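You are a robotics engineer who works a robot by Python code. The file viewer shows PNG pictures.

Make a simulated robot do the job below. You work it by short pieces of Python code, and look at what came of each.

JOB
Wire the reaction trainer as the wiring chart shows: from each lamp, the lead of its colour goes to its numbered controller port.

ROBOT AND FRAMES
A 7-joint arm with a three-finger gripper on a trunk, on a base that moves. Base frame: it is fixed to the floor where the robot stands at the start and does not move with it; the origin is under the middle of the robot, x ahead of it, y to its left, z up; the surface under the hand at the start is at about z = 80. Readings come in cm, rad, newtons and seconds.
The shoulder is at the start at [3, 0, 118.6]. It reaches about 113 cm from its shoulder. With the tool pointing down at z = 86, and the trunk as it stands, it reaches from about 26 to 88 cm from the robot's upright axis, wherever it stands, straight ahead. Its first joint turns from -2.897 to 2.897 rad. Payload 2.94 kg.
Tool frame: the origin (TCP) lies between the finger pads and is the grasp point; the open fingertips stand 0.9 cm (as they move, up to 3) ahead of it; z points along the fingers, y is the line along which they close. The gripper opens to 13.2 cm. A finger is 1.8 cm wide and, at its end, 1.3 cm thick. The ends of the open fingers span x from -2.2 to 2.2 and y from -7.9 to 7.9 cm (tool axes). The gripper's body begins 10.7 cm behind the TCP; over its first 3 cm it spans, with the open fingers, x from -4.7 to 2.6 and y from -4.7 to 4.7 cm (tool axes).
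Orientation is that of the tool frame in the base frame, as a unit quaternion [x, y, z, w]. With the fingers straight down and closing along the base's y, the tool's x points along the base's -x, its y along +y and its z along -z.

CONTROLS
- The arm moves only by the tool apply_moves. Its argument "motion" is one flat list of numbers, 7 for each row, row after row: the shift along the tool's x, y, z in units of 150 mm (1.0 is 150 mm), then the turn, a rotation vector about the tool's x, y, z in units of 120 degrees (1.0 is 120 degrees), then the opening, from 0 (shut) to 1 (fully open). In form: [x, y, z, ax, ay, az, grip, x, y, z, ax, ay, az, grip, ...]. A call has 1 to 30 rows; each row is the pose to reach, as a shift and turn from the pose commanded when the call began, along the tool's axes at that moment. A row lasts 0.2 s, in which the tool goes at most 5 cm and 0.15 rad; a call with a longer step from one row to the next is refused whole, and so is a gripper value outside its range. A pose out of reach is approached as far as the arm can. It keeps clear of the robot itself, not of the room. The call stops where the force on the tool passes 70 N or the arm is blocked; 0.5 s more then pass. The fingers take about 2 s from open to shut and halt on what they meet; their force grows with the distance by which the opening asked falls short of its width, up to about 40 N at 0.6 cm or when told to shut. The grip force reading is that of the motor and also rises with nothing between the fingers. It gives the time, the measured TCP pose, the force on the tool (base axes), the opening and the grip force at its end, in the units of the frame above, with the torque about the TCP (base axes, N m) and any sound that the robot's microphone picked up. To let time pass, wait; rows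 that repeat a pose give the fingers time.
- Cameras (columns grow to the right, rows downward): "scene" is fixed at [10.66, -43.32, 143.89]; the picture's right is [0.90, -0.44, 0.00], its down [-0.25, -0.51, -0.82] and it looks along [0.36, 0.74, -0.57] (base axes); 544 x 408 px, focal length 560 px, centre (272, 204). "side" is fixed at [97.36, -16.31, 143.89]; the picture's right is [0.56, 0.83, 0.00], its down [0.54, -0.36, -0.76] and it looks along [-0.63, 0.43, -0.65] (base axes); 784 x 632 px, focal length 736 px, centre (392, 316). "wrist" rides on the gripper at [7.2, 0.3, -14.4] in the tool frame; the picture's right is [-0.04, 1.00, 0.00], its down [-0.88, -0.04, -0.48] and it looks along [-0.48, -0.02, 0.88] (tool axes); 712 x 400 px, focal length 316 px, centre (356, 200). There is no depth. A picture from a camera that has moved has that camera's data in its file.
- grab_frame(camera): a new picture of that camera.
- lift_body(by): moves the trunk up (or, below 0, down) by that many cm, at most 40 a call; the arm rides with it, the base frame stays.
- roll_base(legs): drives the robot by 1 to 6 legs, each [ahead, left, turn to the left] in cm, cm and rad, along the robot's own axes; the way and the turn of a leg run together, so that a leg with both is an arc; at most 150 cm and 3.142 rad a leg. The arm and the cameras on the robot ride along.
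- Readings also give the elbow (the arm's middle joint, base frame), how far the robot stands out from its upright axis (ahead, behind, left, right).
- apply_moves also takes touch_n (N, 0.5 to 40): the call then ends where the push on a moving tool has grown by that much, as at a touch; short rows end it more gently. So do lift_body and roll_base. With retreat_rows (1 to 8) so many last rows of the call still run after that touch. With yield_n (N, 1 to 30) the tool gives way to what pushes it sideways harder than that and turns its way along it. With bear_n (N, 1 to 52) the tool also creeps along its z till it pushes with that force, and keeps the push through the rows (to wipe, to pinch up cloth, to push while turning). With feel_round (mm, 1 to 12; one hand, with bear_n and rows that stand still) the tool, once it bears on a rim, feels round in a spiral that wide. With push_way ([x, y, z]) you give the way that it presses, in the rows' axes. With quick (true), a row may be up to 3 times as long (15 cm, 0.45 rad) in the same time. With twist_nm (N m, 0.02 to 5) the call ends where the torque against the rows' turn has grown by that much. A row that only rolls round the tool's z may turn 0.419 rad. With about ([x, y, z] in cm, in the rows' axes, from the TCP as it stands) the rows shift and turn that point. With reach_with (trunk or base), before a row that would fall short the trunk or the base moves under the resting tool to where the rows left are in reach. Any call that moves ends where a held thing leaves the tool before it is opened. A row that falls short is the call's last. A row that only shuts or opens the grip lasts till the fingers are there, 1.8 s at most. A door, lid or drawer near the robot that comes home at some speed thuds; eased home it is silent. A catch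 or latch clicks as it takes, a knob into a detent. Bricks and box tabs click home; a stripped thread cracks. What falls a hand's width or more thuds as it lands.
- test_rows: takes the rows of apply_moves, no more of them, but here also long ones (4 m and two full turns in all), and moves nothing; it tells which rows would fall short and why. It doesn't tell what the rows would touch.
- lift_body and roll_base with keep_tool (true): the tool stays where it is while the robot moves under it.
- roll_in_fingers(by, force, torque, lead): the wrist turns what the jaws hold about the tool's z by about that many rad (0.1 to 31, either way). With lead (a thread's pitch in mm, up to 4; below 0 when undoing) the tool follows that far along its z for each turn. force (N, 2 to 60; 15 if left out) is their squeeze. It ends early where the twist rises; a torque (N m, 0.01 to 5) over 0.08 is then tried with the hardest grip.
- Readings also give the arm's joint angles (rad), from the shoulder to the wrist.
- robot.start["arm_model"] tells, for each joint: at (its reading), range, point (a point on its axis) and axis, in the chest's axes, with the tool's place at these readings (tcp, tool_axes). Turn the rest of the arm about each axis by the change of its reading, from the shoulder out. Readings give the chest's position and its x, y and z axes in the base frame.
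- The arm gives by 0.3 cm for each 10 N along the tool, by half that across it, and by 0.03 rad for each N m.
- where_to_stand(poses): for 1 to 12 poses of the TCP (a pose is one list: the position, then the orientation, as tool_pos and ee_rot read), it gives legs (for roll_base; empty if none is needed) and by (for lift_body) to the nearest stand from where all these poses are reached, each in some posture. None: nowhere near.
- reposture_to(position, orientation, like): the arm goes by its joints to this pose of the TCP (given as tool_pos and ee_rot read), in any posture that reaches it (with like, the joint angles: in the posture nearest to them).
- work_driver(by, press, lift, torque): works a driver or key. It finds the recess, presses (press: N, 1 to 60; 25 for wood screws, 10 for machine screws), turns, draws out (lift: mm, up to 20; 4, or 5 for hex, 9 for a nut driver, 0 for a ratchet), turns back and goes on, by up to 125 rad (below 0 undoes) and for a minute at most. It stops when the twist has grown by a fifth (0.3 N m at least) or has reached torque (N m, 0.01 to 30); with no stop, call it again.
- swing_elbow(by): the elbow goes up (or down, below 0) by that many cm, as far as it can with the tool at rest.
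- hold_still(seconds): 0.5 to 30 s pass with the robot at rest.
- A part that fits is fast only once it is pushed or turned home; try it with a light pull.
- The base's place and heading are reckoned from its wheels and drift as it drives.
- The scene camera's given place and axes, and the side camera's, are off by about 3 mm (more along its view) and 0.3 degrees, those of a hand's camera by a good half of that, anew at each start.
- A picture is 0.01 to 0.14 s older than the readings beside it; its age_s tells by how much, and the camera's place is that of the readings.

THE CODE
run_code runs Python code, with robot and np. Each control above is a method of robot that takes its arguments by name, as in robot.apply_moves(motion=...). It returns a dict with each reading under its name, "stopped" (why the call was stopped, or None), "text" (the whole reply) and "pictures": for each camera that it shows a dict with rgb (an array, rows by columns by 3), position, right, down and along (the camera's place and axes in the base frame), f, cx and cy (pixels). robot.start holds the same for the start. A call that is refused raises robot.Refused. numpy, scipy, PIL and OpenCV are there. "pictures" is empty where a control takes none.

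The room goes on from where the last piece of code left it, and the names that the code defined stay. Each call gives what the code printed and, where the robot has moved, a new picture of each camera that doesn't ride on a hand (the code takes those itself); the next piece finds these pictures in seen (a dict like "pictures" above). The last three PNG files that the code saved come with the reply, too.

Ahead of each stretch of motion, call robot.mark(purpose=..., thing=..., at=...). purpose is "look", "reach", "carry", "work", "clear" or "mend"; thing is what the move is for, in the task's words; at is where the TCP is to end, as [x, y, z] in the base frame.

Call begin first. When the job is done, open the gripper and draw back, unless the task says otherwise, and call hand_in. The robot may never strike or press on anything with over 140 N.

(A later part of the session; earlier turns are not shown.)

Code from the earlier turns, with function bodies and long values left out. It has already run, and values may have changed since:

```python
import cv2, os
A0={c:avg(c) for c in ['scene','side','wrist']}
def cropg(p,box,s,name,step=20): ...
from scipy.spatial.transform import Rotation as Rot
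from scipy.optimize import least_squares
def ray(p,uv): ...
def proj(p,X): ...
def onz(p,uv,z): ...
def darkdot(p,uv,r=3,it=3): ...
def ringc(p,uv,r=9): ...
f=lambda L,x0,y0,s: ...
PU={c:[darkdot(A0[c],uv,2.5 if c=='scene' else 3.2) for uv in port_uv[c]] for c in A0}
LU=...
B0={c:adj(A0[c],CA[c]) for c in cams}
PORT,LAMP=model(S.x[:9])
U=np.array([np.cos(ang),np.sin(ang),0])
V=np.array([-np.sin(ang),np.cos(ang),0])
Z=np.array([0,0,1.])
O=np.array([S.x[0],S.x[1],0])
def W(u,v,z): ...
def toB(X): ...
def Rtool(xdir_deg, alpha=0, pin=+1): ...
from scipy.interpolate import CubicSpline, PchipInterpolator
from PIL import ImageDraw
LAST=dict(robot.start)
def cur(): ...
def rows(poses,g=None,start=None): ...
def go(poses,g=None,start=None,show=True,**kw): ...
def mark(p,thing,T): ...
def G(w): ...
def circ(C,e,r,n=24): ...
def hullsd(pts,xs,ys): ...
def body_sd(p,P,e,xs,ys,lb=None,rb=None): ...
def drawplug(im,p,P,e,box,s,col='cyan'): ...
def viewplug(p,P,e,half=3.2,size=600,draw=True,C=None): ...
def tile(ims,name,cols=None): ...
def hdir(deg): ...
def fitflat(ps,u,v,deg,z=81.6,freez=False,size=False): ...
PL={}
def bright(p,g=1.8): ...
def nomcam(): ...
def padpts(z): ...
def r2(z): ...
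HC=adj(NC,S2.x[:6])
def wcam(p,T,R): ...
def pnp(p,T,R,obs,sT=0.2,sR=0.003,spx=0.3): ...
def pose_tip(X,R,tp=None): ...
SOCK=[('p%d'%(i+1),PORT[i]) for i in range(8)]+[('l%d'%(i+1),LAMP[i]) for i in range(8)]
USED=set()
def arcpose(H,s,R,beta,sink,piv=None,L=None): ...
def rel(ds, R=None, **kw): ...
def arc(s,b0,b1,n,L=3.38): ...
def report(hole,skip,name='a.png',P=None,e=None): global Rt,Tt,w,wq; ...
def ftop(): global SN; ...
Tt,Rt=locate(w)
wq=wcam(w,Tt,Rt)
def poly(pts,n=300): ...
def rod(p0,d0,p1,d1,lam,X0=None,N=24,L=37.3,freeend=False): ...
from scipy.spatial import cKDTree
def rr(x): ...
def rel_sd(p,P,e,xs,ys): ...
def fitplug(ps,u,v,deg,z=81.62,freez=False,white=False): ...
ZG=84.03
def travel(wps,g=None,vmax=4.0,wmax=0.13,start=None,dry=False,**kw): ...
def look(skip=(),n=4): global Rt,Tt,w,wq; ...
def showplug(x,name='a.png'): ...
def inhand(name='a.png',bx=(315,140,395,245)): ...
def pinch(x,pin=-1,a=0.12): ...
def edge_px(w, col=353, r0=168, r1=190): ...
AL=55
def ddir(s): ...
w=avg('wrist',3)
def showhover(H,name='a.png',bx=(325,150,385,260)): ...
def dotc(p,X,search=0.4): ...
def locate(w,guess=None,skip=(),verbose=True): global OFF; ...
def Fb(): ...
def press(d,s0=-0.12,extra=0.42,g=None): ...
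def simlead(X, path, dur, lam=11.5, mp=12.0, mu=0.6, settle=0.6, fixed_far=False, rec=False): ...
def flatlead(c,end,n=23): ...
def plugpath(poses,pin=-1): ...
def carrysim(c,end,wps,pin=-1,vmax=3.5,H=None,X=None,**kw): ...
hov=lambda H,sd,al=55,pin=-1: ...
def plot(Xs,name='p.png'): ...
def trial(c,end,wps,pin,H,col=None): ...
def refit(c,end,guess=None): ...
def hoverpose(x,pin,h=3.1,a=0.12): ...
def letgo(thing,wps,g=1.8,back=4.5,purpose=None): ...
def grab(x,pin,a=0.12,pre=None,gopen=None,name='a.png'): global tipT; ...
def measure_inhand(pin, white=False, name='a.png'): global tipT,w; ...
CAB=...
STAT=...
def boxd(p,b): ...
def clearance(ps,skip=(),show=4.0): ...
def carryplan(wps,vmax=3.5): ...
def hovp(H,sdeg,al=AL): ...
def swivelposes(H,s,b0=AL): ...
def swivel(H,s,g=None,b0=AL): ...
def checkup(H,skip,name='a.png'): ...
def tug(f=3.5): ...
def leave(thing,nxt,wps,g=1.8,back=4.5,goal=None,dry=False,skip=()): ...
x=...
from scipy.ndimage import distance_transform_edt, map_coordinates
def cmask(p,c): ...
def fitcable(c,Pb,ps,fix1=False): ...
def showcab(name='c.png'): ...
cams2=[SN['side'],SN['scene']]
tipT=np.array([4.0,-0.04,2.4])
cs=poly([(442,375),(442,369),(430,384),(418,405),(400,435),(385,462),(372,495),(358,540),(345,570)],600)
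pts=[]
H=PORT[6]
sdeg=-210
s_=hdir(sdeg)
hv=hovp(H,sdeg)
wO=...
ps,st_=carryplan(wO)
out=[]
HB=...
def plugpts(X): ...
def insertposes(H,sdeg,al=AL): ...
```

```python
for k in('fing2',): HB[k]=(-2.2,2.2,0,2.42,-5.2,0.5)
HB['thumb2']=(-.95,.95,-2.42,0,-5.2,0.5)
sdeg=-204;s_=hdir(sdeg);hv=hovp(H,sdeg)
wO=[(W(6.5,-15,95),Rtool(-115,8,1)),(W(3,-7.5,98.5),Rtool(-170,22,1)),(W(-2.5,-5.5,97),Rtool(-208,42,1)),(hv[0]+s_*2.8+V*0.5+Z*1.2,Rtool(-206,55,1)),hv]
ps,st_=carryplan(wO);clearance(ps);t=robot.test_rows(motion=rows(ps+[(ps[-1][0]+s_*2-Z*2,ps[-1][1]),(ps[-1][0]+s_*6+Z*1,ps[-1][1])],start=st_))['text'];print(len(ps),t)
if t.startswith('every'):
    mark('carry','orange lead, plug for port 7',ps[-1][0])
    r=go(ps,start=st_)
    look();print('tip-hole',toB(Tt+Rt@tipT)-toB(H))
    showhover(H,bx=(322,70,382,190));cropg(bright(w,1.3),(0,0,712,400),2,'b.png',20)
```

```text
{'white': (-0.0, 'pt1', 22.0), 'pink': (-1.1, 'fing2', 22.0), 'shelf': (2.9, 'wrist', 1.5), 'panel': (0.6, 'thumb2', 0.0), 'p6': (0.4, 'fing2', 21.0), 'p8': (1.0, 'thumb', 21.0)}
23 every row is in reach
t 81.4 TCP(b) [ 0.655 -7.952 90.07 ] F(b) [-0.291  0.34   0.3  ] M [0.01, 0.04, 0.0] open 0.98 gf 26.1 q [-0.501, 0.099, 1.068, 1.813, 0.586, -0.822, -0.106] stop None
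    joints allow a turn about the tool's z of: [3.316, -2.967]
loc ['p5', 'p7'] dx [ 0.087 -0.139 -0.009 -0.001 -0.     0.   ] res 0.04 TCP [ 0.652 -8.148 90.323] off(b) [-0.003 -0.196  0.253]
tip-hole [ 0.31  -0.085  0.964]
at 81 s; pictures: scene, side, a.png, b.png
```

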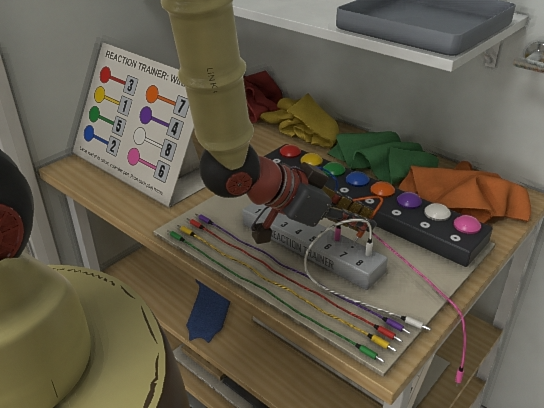

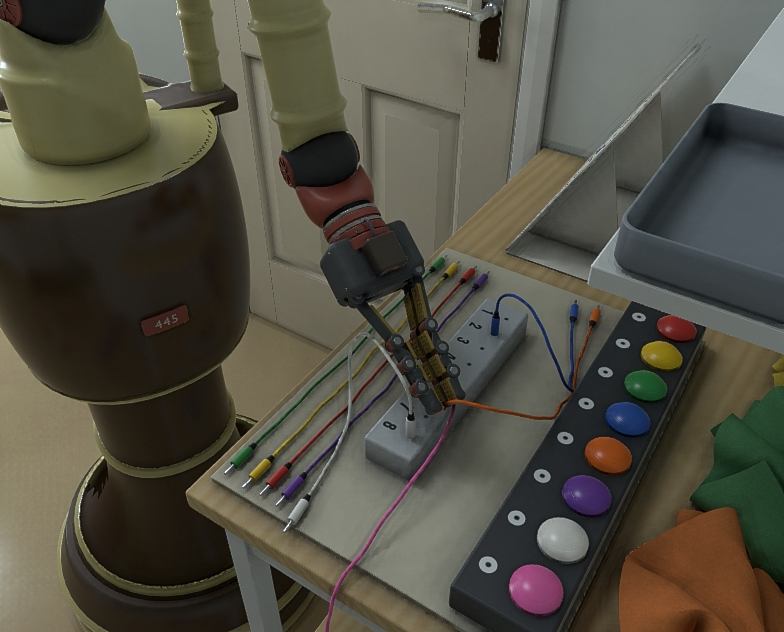

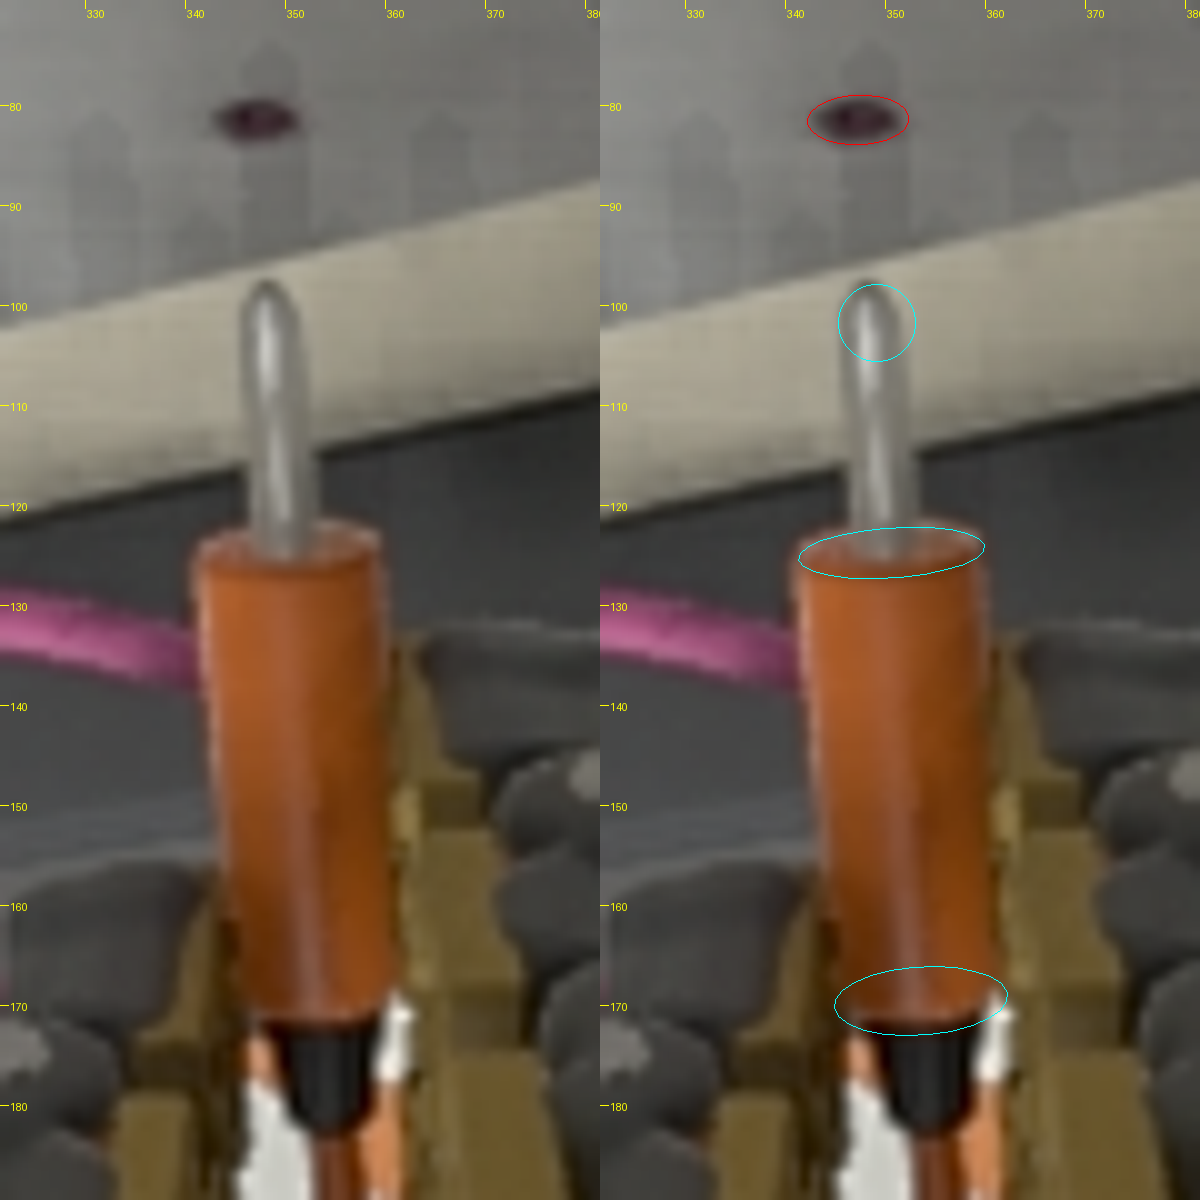

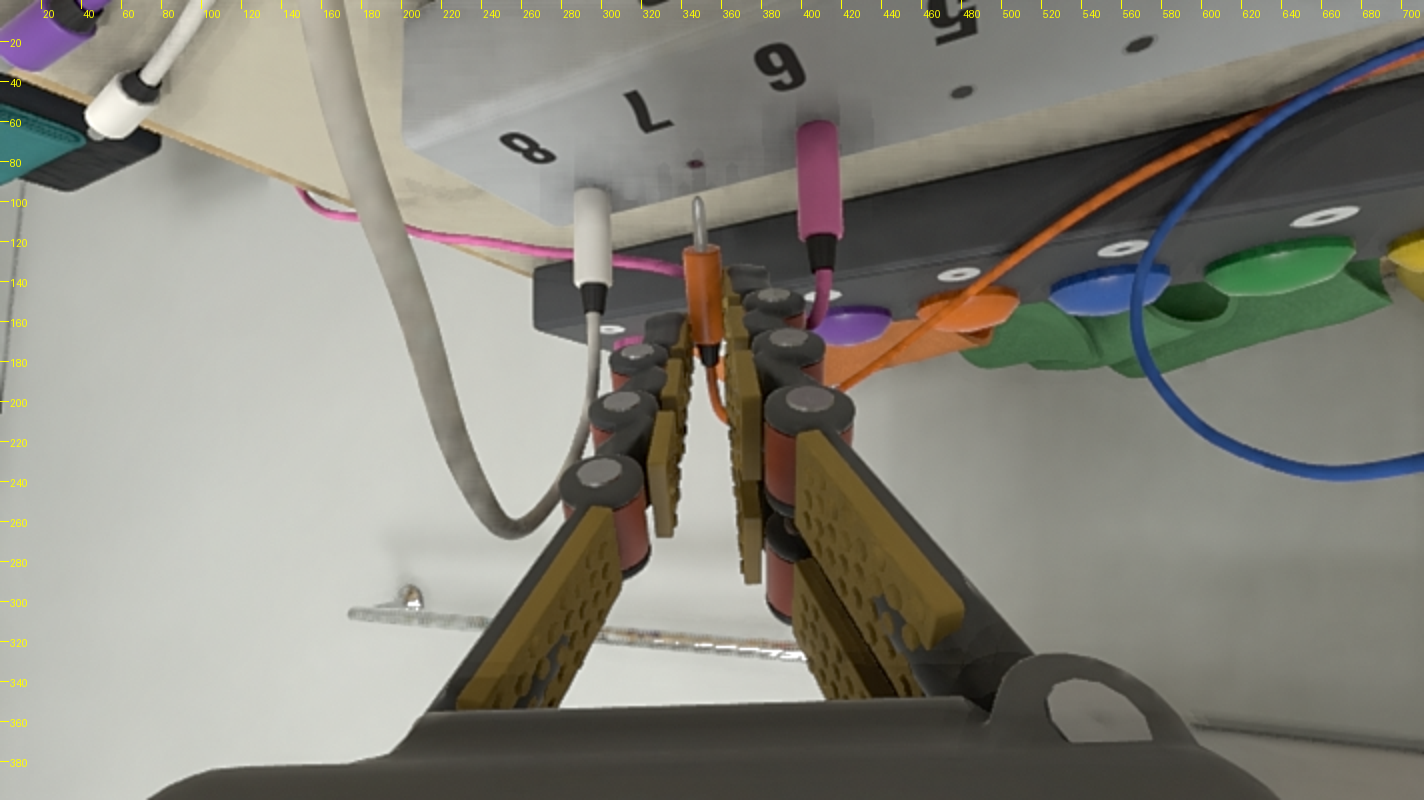

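```python
tipT=np.array([4.01,-0.09,2.4])
obs=[(PORT[i],darkdot(w,proj(wq,PORT[i]),r_)) for i,r_ in((6,6),(4,7.5),(3,9))]+[(LAMP[i],ringc(w,proj(wq,LAMP[i]),r_)[0]) for i,r_ in((4,13),(2,19))]
T_,R_,x_,e_=pnp(w,Tt,Rt,obs);print(x_,e_)
if np.abs(e_).max()<0.8: Tt,Rt=T_,R_;OFF=Tt-cur()[0]
print('tip-hole',toB(Tt+Rt@tipT)-toB(H))
mark('work','orange plug into port 7',H+Z*3.8+s_*1.7)
r=swivel(H,s_);d=checkup(H,['p7']);cropg(bright(w,1.3),(200,20,520,260),4,'b.png',20)
```

```text
[ 0.01   0.005 -0.003 -0.001  0.002  0.001] [ 0.046  0.018  0.002  0.089 -0.012 -0.019 -0.182 -0.159  0.106 -0.002]
tip-hole [ 0.285 -0.128  0.954]
t 84.2 TCP(b) [-1.014 -7.226 89.29 ] F(b) [ 2.856 -1.205  8.5  ] M [-0.04, -0.27, -0.04] open 0.98 gf 27.6 q [-0.529, 0.099, 1.103, 1.826, 0.592, -0.881, -0.072] stop None
    joints allow a turn about the tool's z of: [3.316, -2.967]
loc ['p3', 'p4', 'p5'] dx [ 0.106 -0.009 -0.042 -0.    -0.    -0.   ] res 0.06 TCP [-0.912 -7.471 89.499] off(b) [ 0.103 -0.245  0.209]
pivot-hole s,y,z -0.67 -0.05 3.03 home z 2.13
at 85 s; pictures: scene, side, a.png, b.png
```

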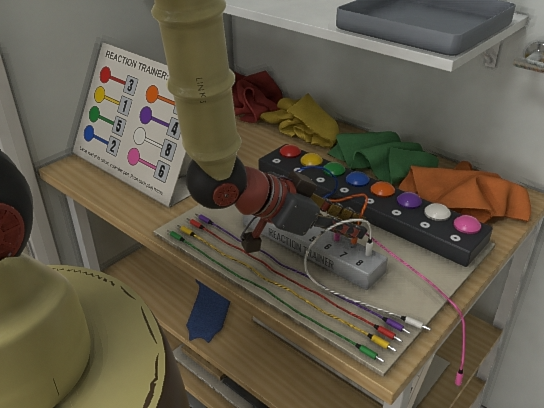

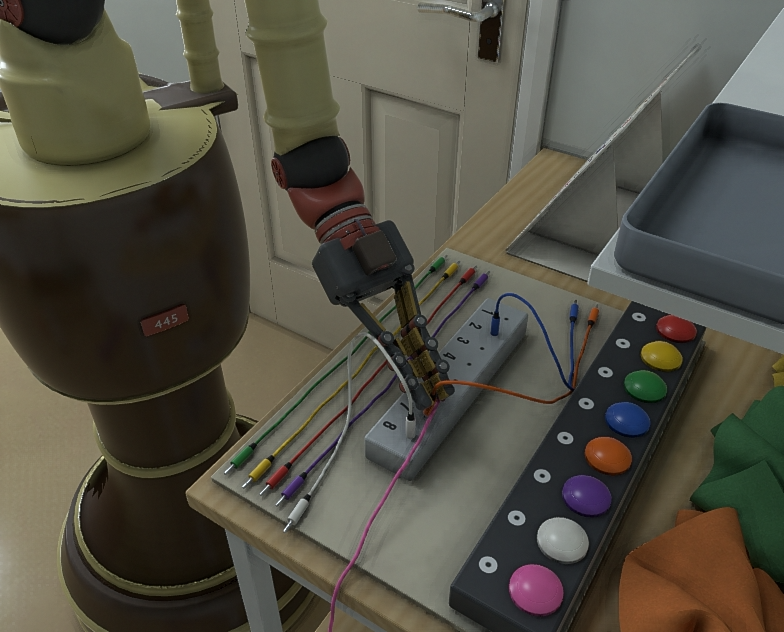

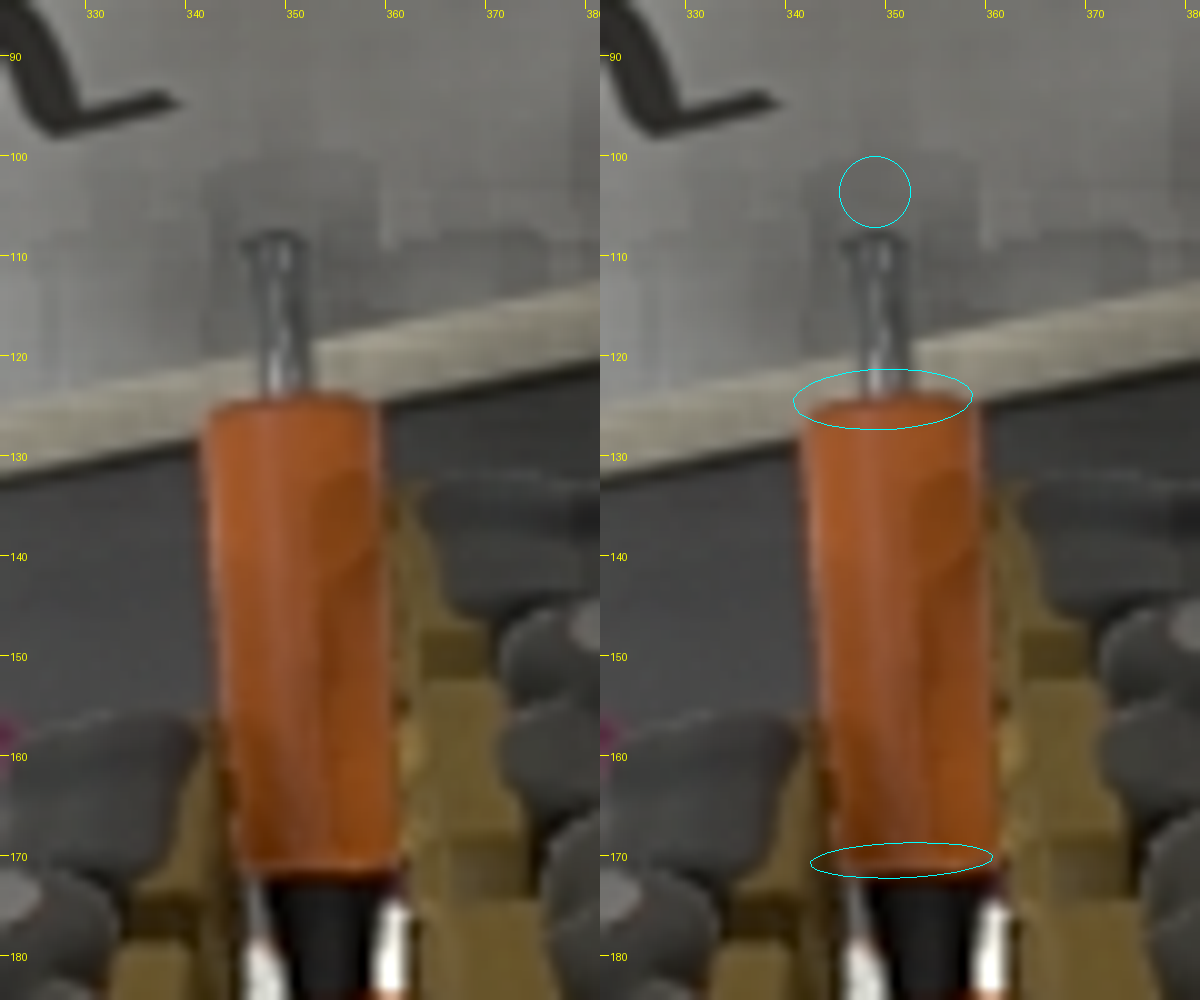

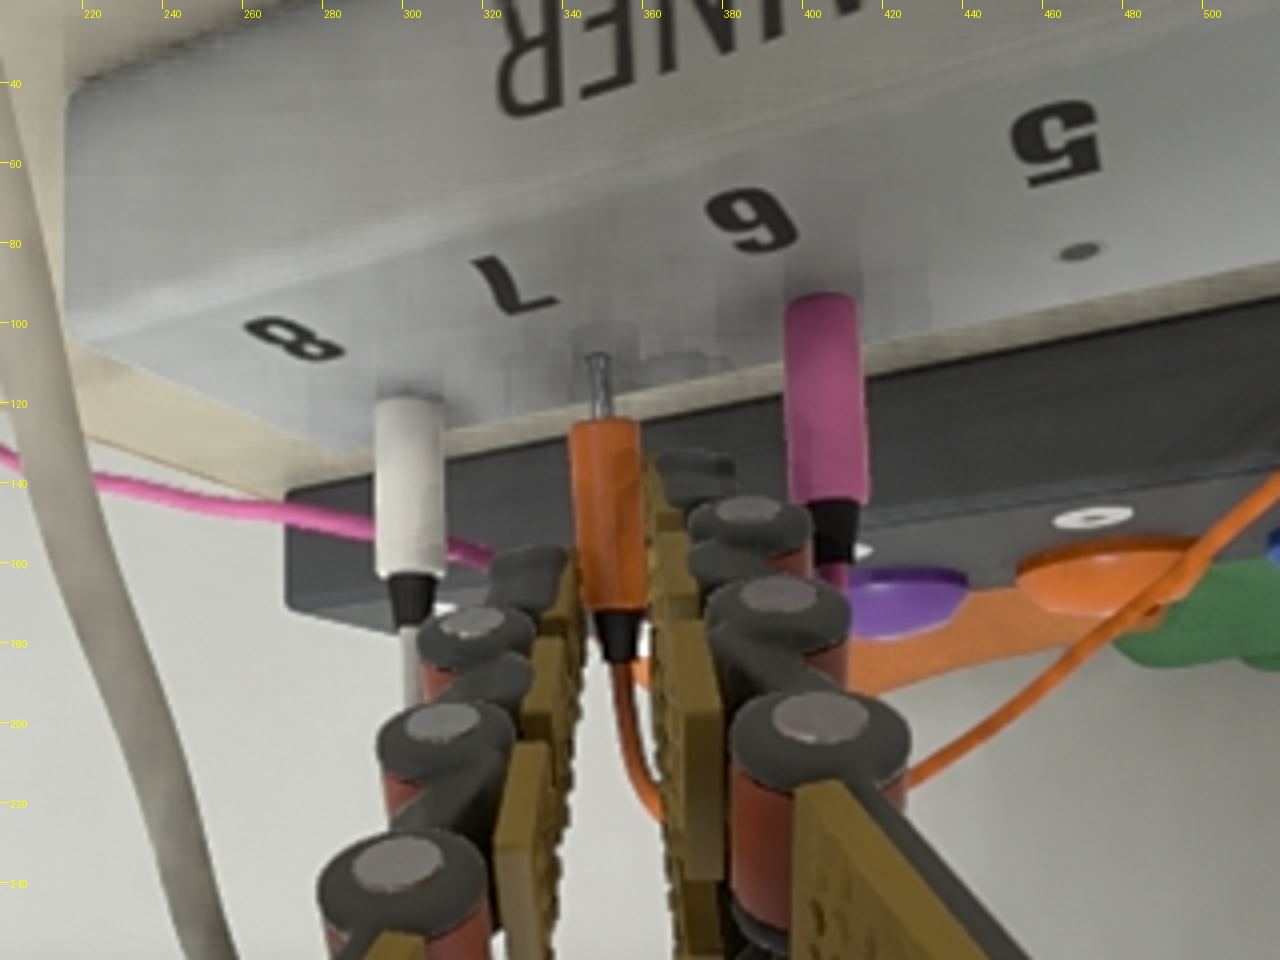

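```python
y_=np.cross(Z,s_)
r=rel([s_*0.2+y_*0.02,s_*0.38+y_*0.04-Z*0.02,s_*0.5+y_*0.05-Z*0.06],touch_n=20);d=checkup(H,['p7'])
```

```text
t 85.7 TCP(b) [-1.491 -7.198 88.99 ] F(b) [ 3.72  -0.701  4.1  ] M [0.02, -0.19, -0.01] open 0.93 gf 27.3 q [-0.536, 0.096, 1.108, 1.833, 0.593, -0.887, -0.063] stop None
    joints allow a turn about the tool's z of: [3.316, -2.967]
loc ['p3', 'p4', 'p5'] dx [-0.104  0.113  0.083  0.     0.     0.   ] res 0.07 TCP [-1.441 -7.299 89.282] off(b) [ 0.05  -0.101  0.292]
pivot-hole s,y,z -0.11 0.01 2.8 home z 2.13
at 86 s; pictures: scene, side, a.png
```

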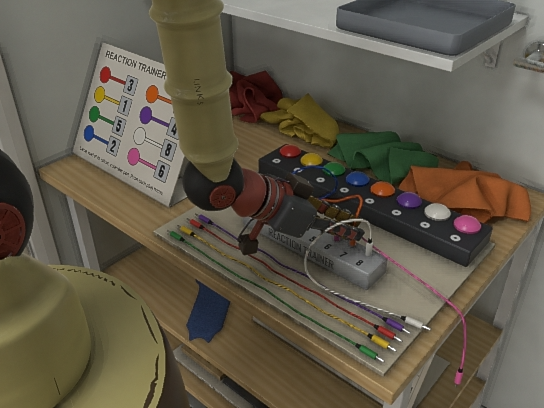

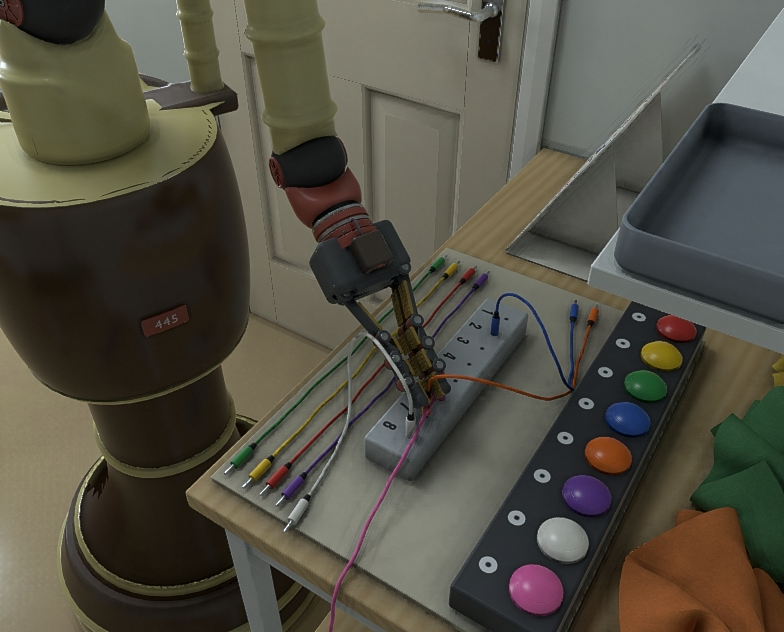

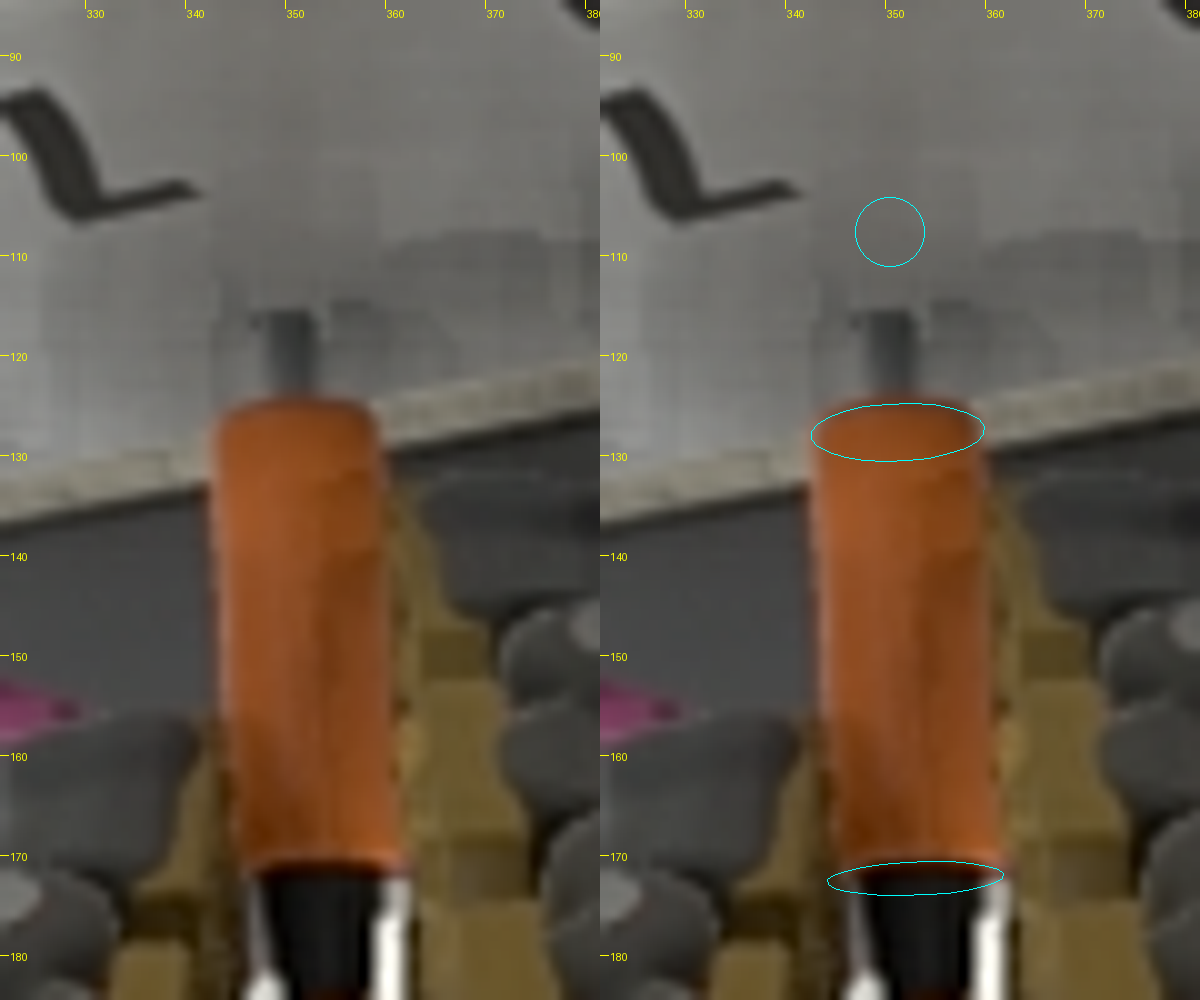

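```python
ok=press(d,s0=-0.15);d=checkup(H,['p7'])
if ok: tug()
```

```text
lat -0.08005965454064709 -0.01802695605536776 dz 0.9082974806537472
t 87.7 TCP(b) [-1.47  -7.045 88.31 ] F(b) [ 0.052 -2.193 10.3  ] M [-0.04, -0.24, -0.02] open 0.93 gf 27.4 q [-0.538, 0.113, 1.119, 1.817, 0.592, -0.897, -0.056] stop None
    mean force: [2.38, -0.8, 10.05]
    joints allow a turn about the tool's z of: [3.142, -2.967]
    heard: snap
loc ['p3', 'p4', 'p5'] dx [ 0.079 -0.132  0.005 -0.    -0.    -0.   ] res 0.05 TCP [-1.398 -7.298 88.607] off(b) [ 0.071 -0.254  0.297]
pivot-hole s,y,z -0.15 -0.02 2.13 home z 2.13
t 88.8 TCP(b) [-1.46  -7.048 88.32 ] F(b) [ 4.234 -1.026  0.2  ] M [0.04, -0.15, 0.0] open 0.93 gf 27.0 q [-0.536, 0.108, 1.117, 1.824, 0.59, -0.892, -0.056] stop None
    mean force: [4.24, -0.03, 0.56]
    joints allow a turn about the tool's z of: [3.142, -2.967]
pull 0.56
t 89.7 TCP(b) [-1.689 -7.332 88.32 ] F(b) [ 3.065 -0.967 -4.4  ] M [0.05, -0.06, 0.03] open 0.93 gf 27.1 q [-0.534, 0.105, 1.114, 1.829, 0.59, -0.885, -0.058] stop None
    mean force: [2.85, 0.71, -4.08]
    joints allow a turn about the tool's z of: [3.316, -2.967]
pull -4.08
at 90 s; pictures: scene, side, a.png
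```

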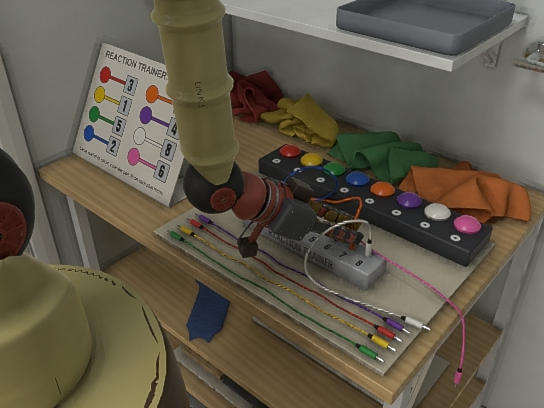

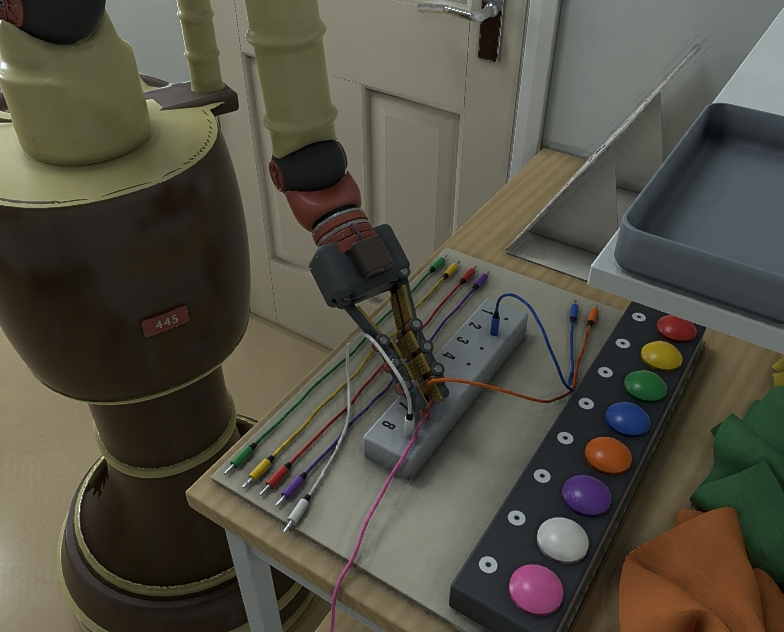

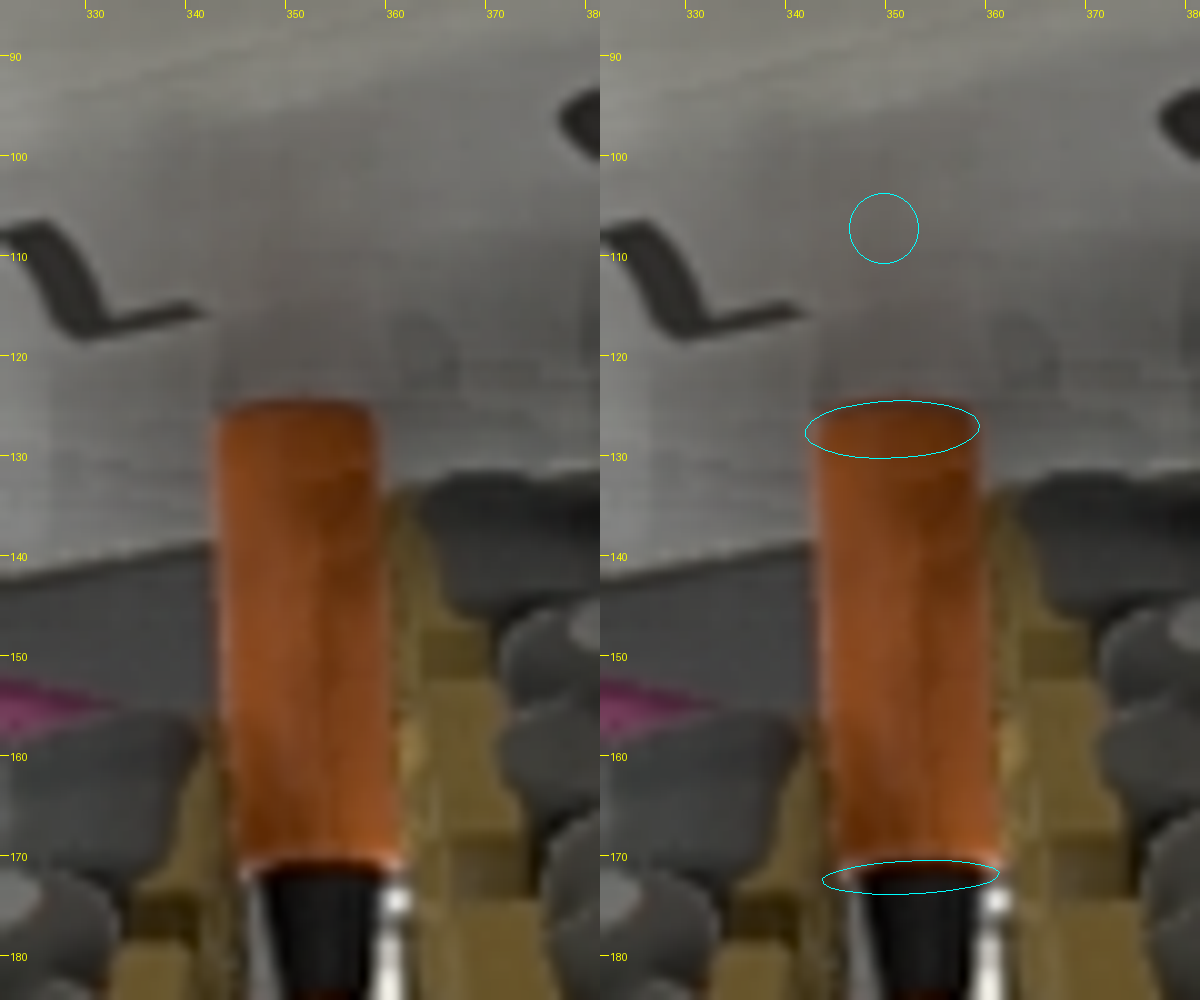

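```python
ftop()
def sockcheck():
    for c in('side','scene'):
        for i in range(8):
            for nm,X,U0 in(('p',PORT[i],PU),('l',LAMP[i],LU)):
                if nm+str(i+1) in USED: continue
                uv=dotc(SN[c],X,0.6)
                if uv is not None: print(c,nm,i+1,(toB(onz(SN[c],uv,X[2]))-toB(X))[:2].round(2),end=' | ')
        print()
sockcheck()
a=cropg(A0['side'],(350,290,540,490),4,None,20);b=cropg(SN['side'],(350,290,540,490),4,None,20);tile([a,b],'a.png')
```

```text
side p 1 [-0.03  0.01] | side l 1 [0.02 0.04] | side l 2 [-0.    0.04] | side p 3 [-0.06  0.  ] | side l 3 [0.01 0.04] | side p 4 [-0.07 -0.01] | side l 4 [0.01 0.03] | side l 5 [0.   0.04] | side l 6 [0.01 0.04] | side l 7 [0.   0.04] | side l 8 [0.   0.04] | 
scene l 6 [0.05 0.03] |
at 90 s; pictures: a.png
```

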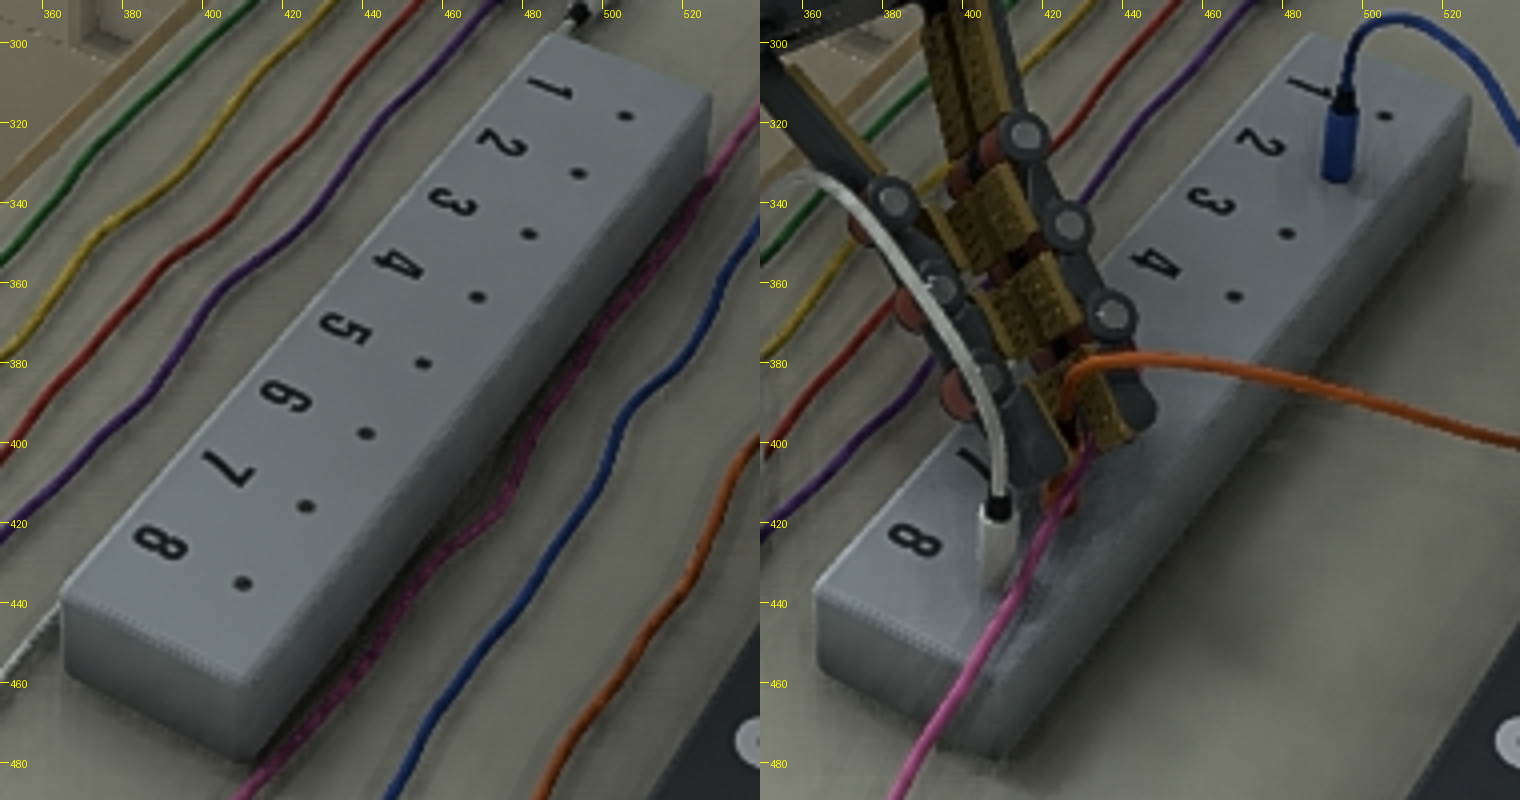

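```python
USED.add('p7');STAT['p7']=plugpts(PORT[6])
PORT0=PORT.copy();LAMP0=LAMP.copy()
REF={n:dotc(B0['side'],X,0.3) for n,X in SOCK}
def retrack():
    global SOCK
    for pre,A,A0_ in(('p',PORT,PORT0),('l',LAMP,LAMP0)):
        a=[];b=[]
        for i in range(8):
            n=pre+str(i+1)
            if n in USED or REF[n] is None: continue
            uv=dotc(SN['side'],A[i],0.5)
            if uv is not None: a.append(A0_[i]);b.append(A0_[i]+onz(SN['side'],uv,A[i][2])-onz(B0['side'],REF[n],A[i][2]))
        if not a: continue
        a=np.array(a);b=np.array(b);c=A0_.mean(0)
        tf=lambda x,P:c+(P-c)@Rot.from_rotvec([0,0,x[2]]).as_matrix().T+[x[0],x[1],0]
        x0=TRK.get(pre,np.zeros(3))
        s=least_squares(lambda x:np.r_[(tf(x,a)-b)[:,:2].ravel()/0.015,(x-x0)/[.2,.2,.01]],x0,loss='soft_l1');TRK[pre]=s.x;A[:]=tf(s.x,A0_)
        print(pre,len(a),'shift',(s.x[:2]@np.array([U[:2],V[:2]]).T).round(2),'turn deg',round(np.degrees(s.x[2]),2),'res',round(np.abs(s.fun[:-3]).max()*0.015,3))
    SOCK=[('p%d'%(i+1),PORT[i]) for i in range(8)]+[('l%d'%(i+1),LAMP[i]) for i in range(8)]
TRK={};retrack()
xw=refit('white','R',(-5.7,-21.75,-85));xpu=refit('purple','R')
CAB['orange']=poly([(0,-8,85),(0,-8,88),(1,-7.5,91),(5,-4,90),(9,1,86),(10,6,82.5),(9,14,81.4),(8,20,81.6)],30)
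hp=(W(-5.3,-23.3,ZG+3.1),Rtool(xw[2],0,-1))
wps=[(W(-7,-3,100),Rtool(-225,30,1)),(W(-6,-15,101),Rtool(-255,8,1)),(hp[0]+Z*6,hp[1]),hp]
r=leave('orange plug in port 7','white lead, right plug',wps,g=1.55,goal=W(-5.1,-21.6,ZG),back=5.5,dry=True,skip=['orange'])
```

```text
p 3 shift [-0.08 -0.01] turn deg -0.29 res 0.015
l 8 shift [-0.    0.01] turn deg 0.0 res 0.005
white R [ -5.74  -22.01  -89.768  81.62 ]
purple R [ -7.869 -19.856 -89.606  81.62 ]
{'white': (1.3, 'thumb', 0.0)}
21 would fall short: row 16, 17, 18, 19, 20, 21 (row 16: joint 3, 5 at its end (1 is at the shoulder); short by 2.4 cm and 0.087 rad; another posture of the arm reaches the last pose; with reach_with the robot looks for a place from which the rows are in reach)
at 90 s; pictures: scene, side
```

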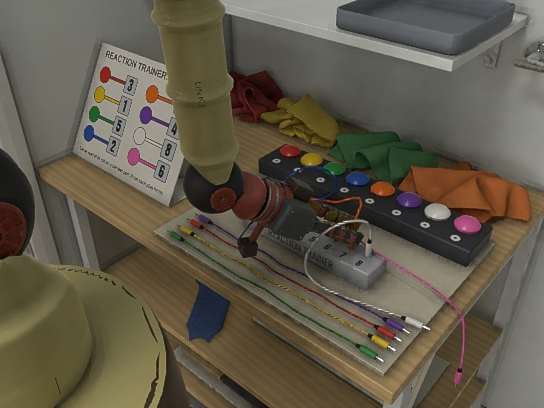

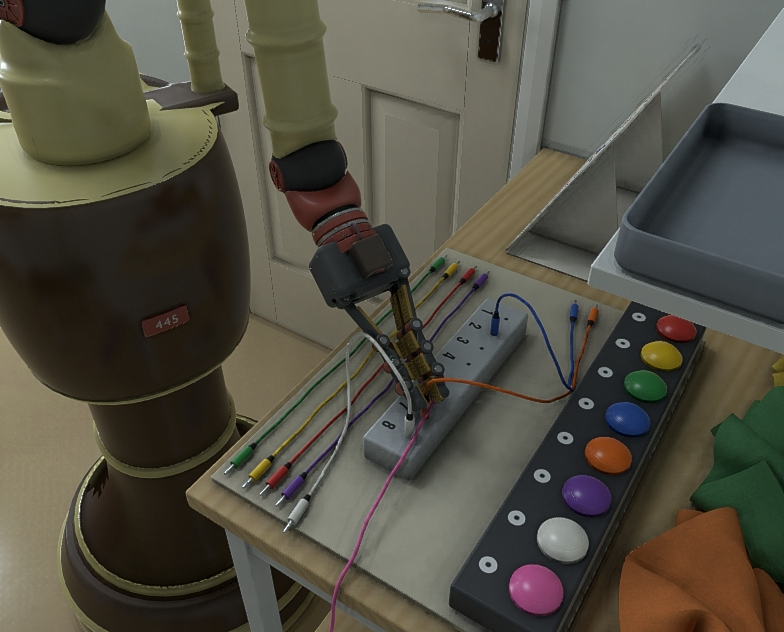

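```python
def Rgen(tdir,al,xdir):
    s=hdir(tdir);return Rot.from_rotvec(np.cross(Z,s)*np.radians(al)).as_matrix()@Rtool(xdir,0,1)
def azim(u,v): return np.degrees(np.arctan2(v+1.6,u+54.5))+180
print(np.abs(Rgen(-204,55,-204)-Rtool(-204,55,1)).max())
hp=(W(-5.3,-23.4,ZG+3.1),Rtool(xw[2],0,-1))
wps=[(W(-7,-4,100),Rgen(azim(-7,-4),36,140)),(W(-6,-14,101),Rgen(azim(-6,-14),10,105)),(hp[0]+Z*6,hp[1]),hp]
r=leave('orange plug in port 7','white lead, right plug',wps,g=1.55,goal=W(-5.1,-21.9,ZG),back=5.5,skip=['orange'])
if r:
    ftop();retrack();look();x=fitplug([wq],*xw[:3],white=True);print(x,fitplug([wq],*xpu[:3]));showplug(x);cropg(bright(w,1.3),(0,0,712,400),2,'b.png',20)
```

```text
1.1102230246251565e-16
{'white': (1.4, 'thumb', 0.0)}
22 would fall short: row 13, 15, 16, 17, 18, 19, 20, 21, 22 (row 13: joint 4 at its end (1 is at the shoulder); short by 0.6 cm and 0.035 rad; another posture of the arm reaches the last pose; with reach_with the robot looks for a place from which the rows are in reach)
at 90 s; pictures: scene, side
```

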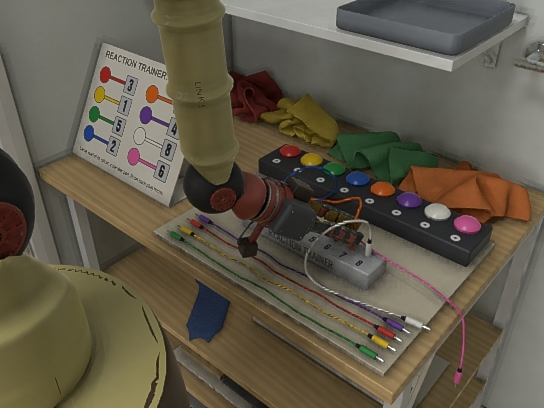

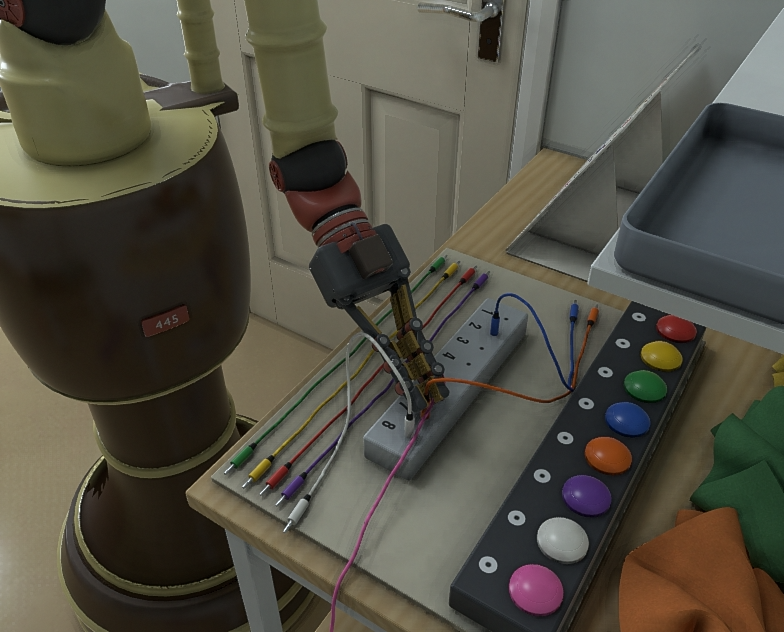

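```python
AM=robot.start['arm_model'];AT=np.array(AM['at']);PT=np.array(AM['point']);AX=np.array(AM['axis']);RNG=np.array(AM['range'])
def fk(q,full=False):
    R=np.eye(3);t=np.zeros(3);pts=[]
    for i in range(7):
        pts.append(R@PT[i]+t);Ri=Rot.from_rotvec(AX[i]/np.linalg.norm(AX[i])*(q[i]-AT[i])).as_matrix();t=t+R@(PT[i]-Ri@PT[i]);R=R@Ri
    C=np.array(LAST['chest axes']).T;c=np.array(LAST['chest position'])
    T=c+C@(R@np.array(AM['tcp'])+t);Ro=Rot.from_matrix(C@R@np.array(AM['tool_axes']).T).as_matrix()
    return (T,Ro,[c+C@p for p in pts]) if full else (T,Ro)
def ik(T,R,q0,wreg=0.02):
    def r(q):
        t,Ro=fk(q);return np.r_[t-T,Rot.from_matrix(Ro.T@R).as_rotvec()*40,(q-q0)*wreg]
    s=least_squares(r,np.clip(q0,RNG[:,0]+1e-3,RNG[:,1]-1e-3),bounds=(RNG[:,0],RNG[:,1]));return s.x,np.linalg.norm(s.fun[:6])
q0=np.array(LAST['joint angles']);t_,R_=fk(q0);print(toB(t_),toB(cur()[0]),Rot.from_matrix(R_.T@cur()[1]).magnitude())
rest,R=cur();rest=rest+OFF
qa,e=ik(rest-R[:,2]*5.5+Z*0.5,R,q0);print(qa,e)
qc,e=ik(hp[0]+Z*9,hp[1],np.array([0,0.4,0.6,1.55,0,0.55,1.2]));print(qc,e)
def jpath(qs,n=8): 
    pc=PchipInterpolator(np.arange(len(qs)),np.array(qs));return [fk(pc(a)) for a in np.linspace(0,len(qs)-1,n*(len(qs)-1)+1)[1:]]
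for al in(30,22,15):
    qb,e=ik(W(-5,-8,101),Rgen(azim(-5,-8),al,125),(qa+qc)/2);print(al,qb,e)
```

```text
[-2.139 -7.257 88.725] [-1.689 -7.332 88.32 ] 0.002985252046771456
[-0.601 -0.014  1.078  1.977  0.667 -0.881 -0.072] 4.264875549961141e-06
[-0.003  0.249  0.565  1.657  0.001  0.67   1.17 ] 2.602516975057893e-06
30 [-0.302 -0.034  0.531  2.157  0.402 -0.04   0.457] 6.190913335713738e-05
22 [-0.3   -0.125  0.703  1.955 -0.048  0.224  0.905] 4.652046332398243e-05
15 [-0.297 -0.056  0.651  1.896 -0.018  0.388  0.874] 2.470423195235021e-05
at 90 s; pictures: none, as the robot has not moved
```

```python
J1=toB(fk(q0,True)[2][0]);print(J1)
def azim(u,v): return np.degrees(np.arctan2(v-J1[1],u-J1[0]))+180
def inplane(keys,n=5):
    # keys: (u,v,z,alpha,xdir); lean kept in the arm's plane
    K=np.array(keys,float);pc=PchipInterpolator(np.arange(len(K)),K)
    return [(W(*k[:3]),Rgen(azim(k[0],k[1]),k[3],k[4])) for k in pc(np.linspace(0,len(K)-1,n*(len(K)-1)+1))]
wps=inplane([(-6.5,-4,97.5,42,150),(-6,-9,101,22,125),(-5.5,-18,99.5,4,98)])+[(hp[0]+Z*5,hp[1]),hp]
r=leave('orange plug in port 7','white lead, right plug',wps,g=1.55,goal=W(-5.1,-21.9,ZG),back=5.0,skip=['orange'])
if r:
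    ftop();retrack();look();x=fitplug([wq],*xw[:3],white=True);print(x,fitplug([wq],*xpu[:3]));showplug(x);cropg(bright(w,1.3),(0,0,712,400),2,'b.png',20)
```

```text
[-54.71   -2.748 100.949]
{'white': (1.5, 'thumb2', 0.0)}
22 every row is in reach
t 96.3 TCP(b) [ -5.642 -22.954  86.97 ] F(b) [0.194 0.461 0.6  ] M [0.02, 0.0, -0.01] open 1.56 gf 0.0 q [-0.009, 0.325, 0.703, 1.592, 0.002, 0.518, 1.171] stop None
    joints allow a turn about the tool's z of: [1.745, -4.189]
p 4 shift [-0.08 -0.02] turn deg -0.29 res 0.028
l 8 shift [-0.    0.01] turn deg 0.0 res 0.005
no sockets
[ -5.908 -22.196 -82.555  81.62 ] [ -8.002 -20.141 -90.544  81.62 ]
at 96 s; pictures: scene, side, a.png, b.png
```

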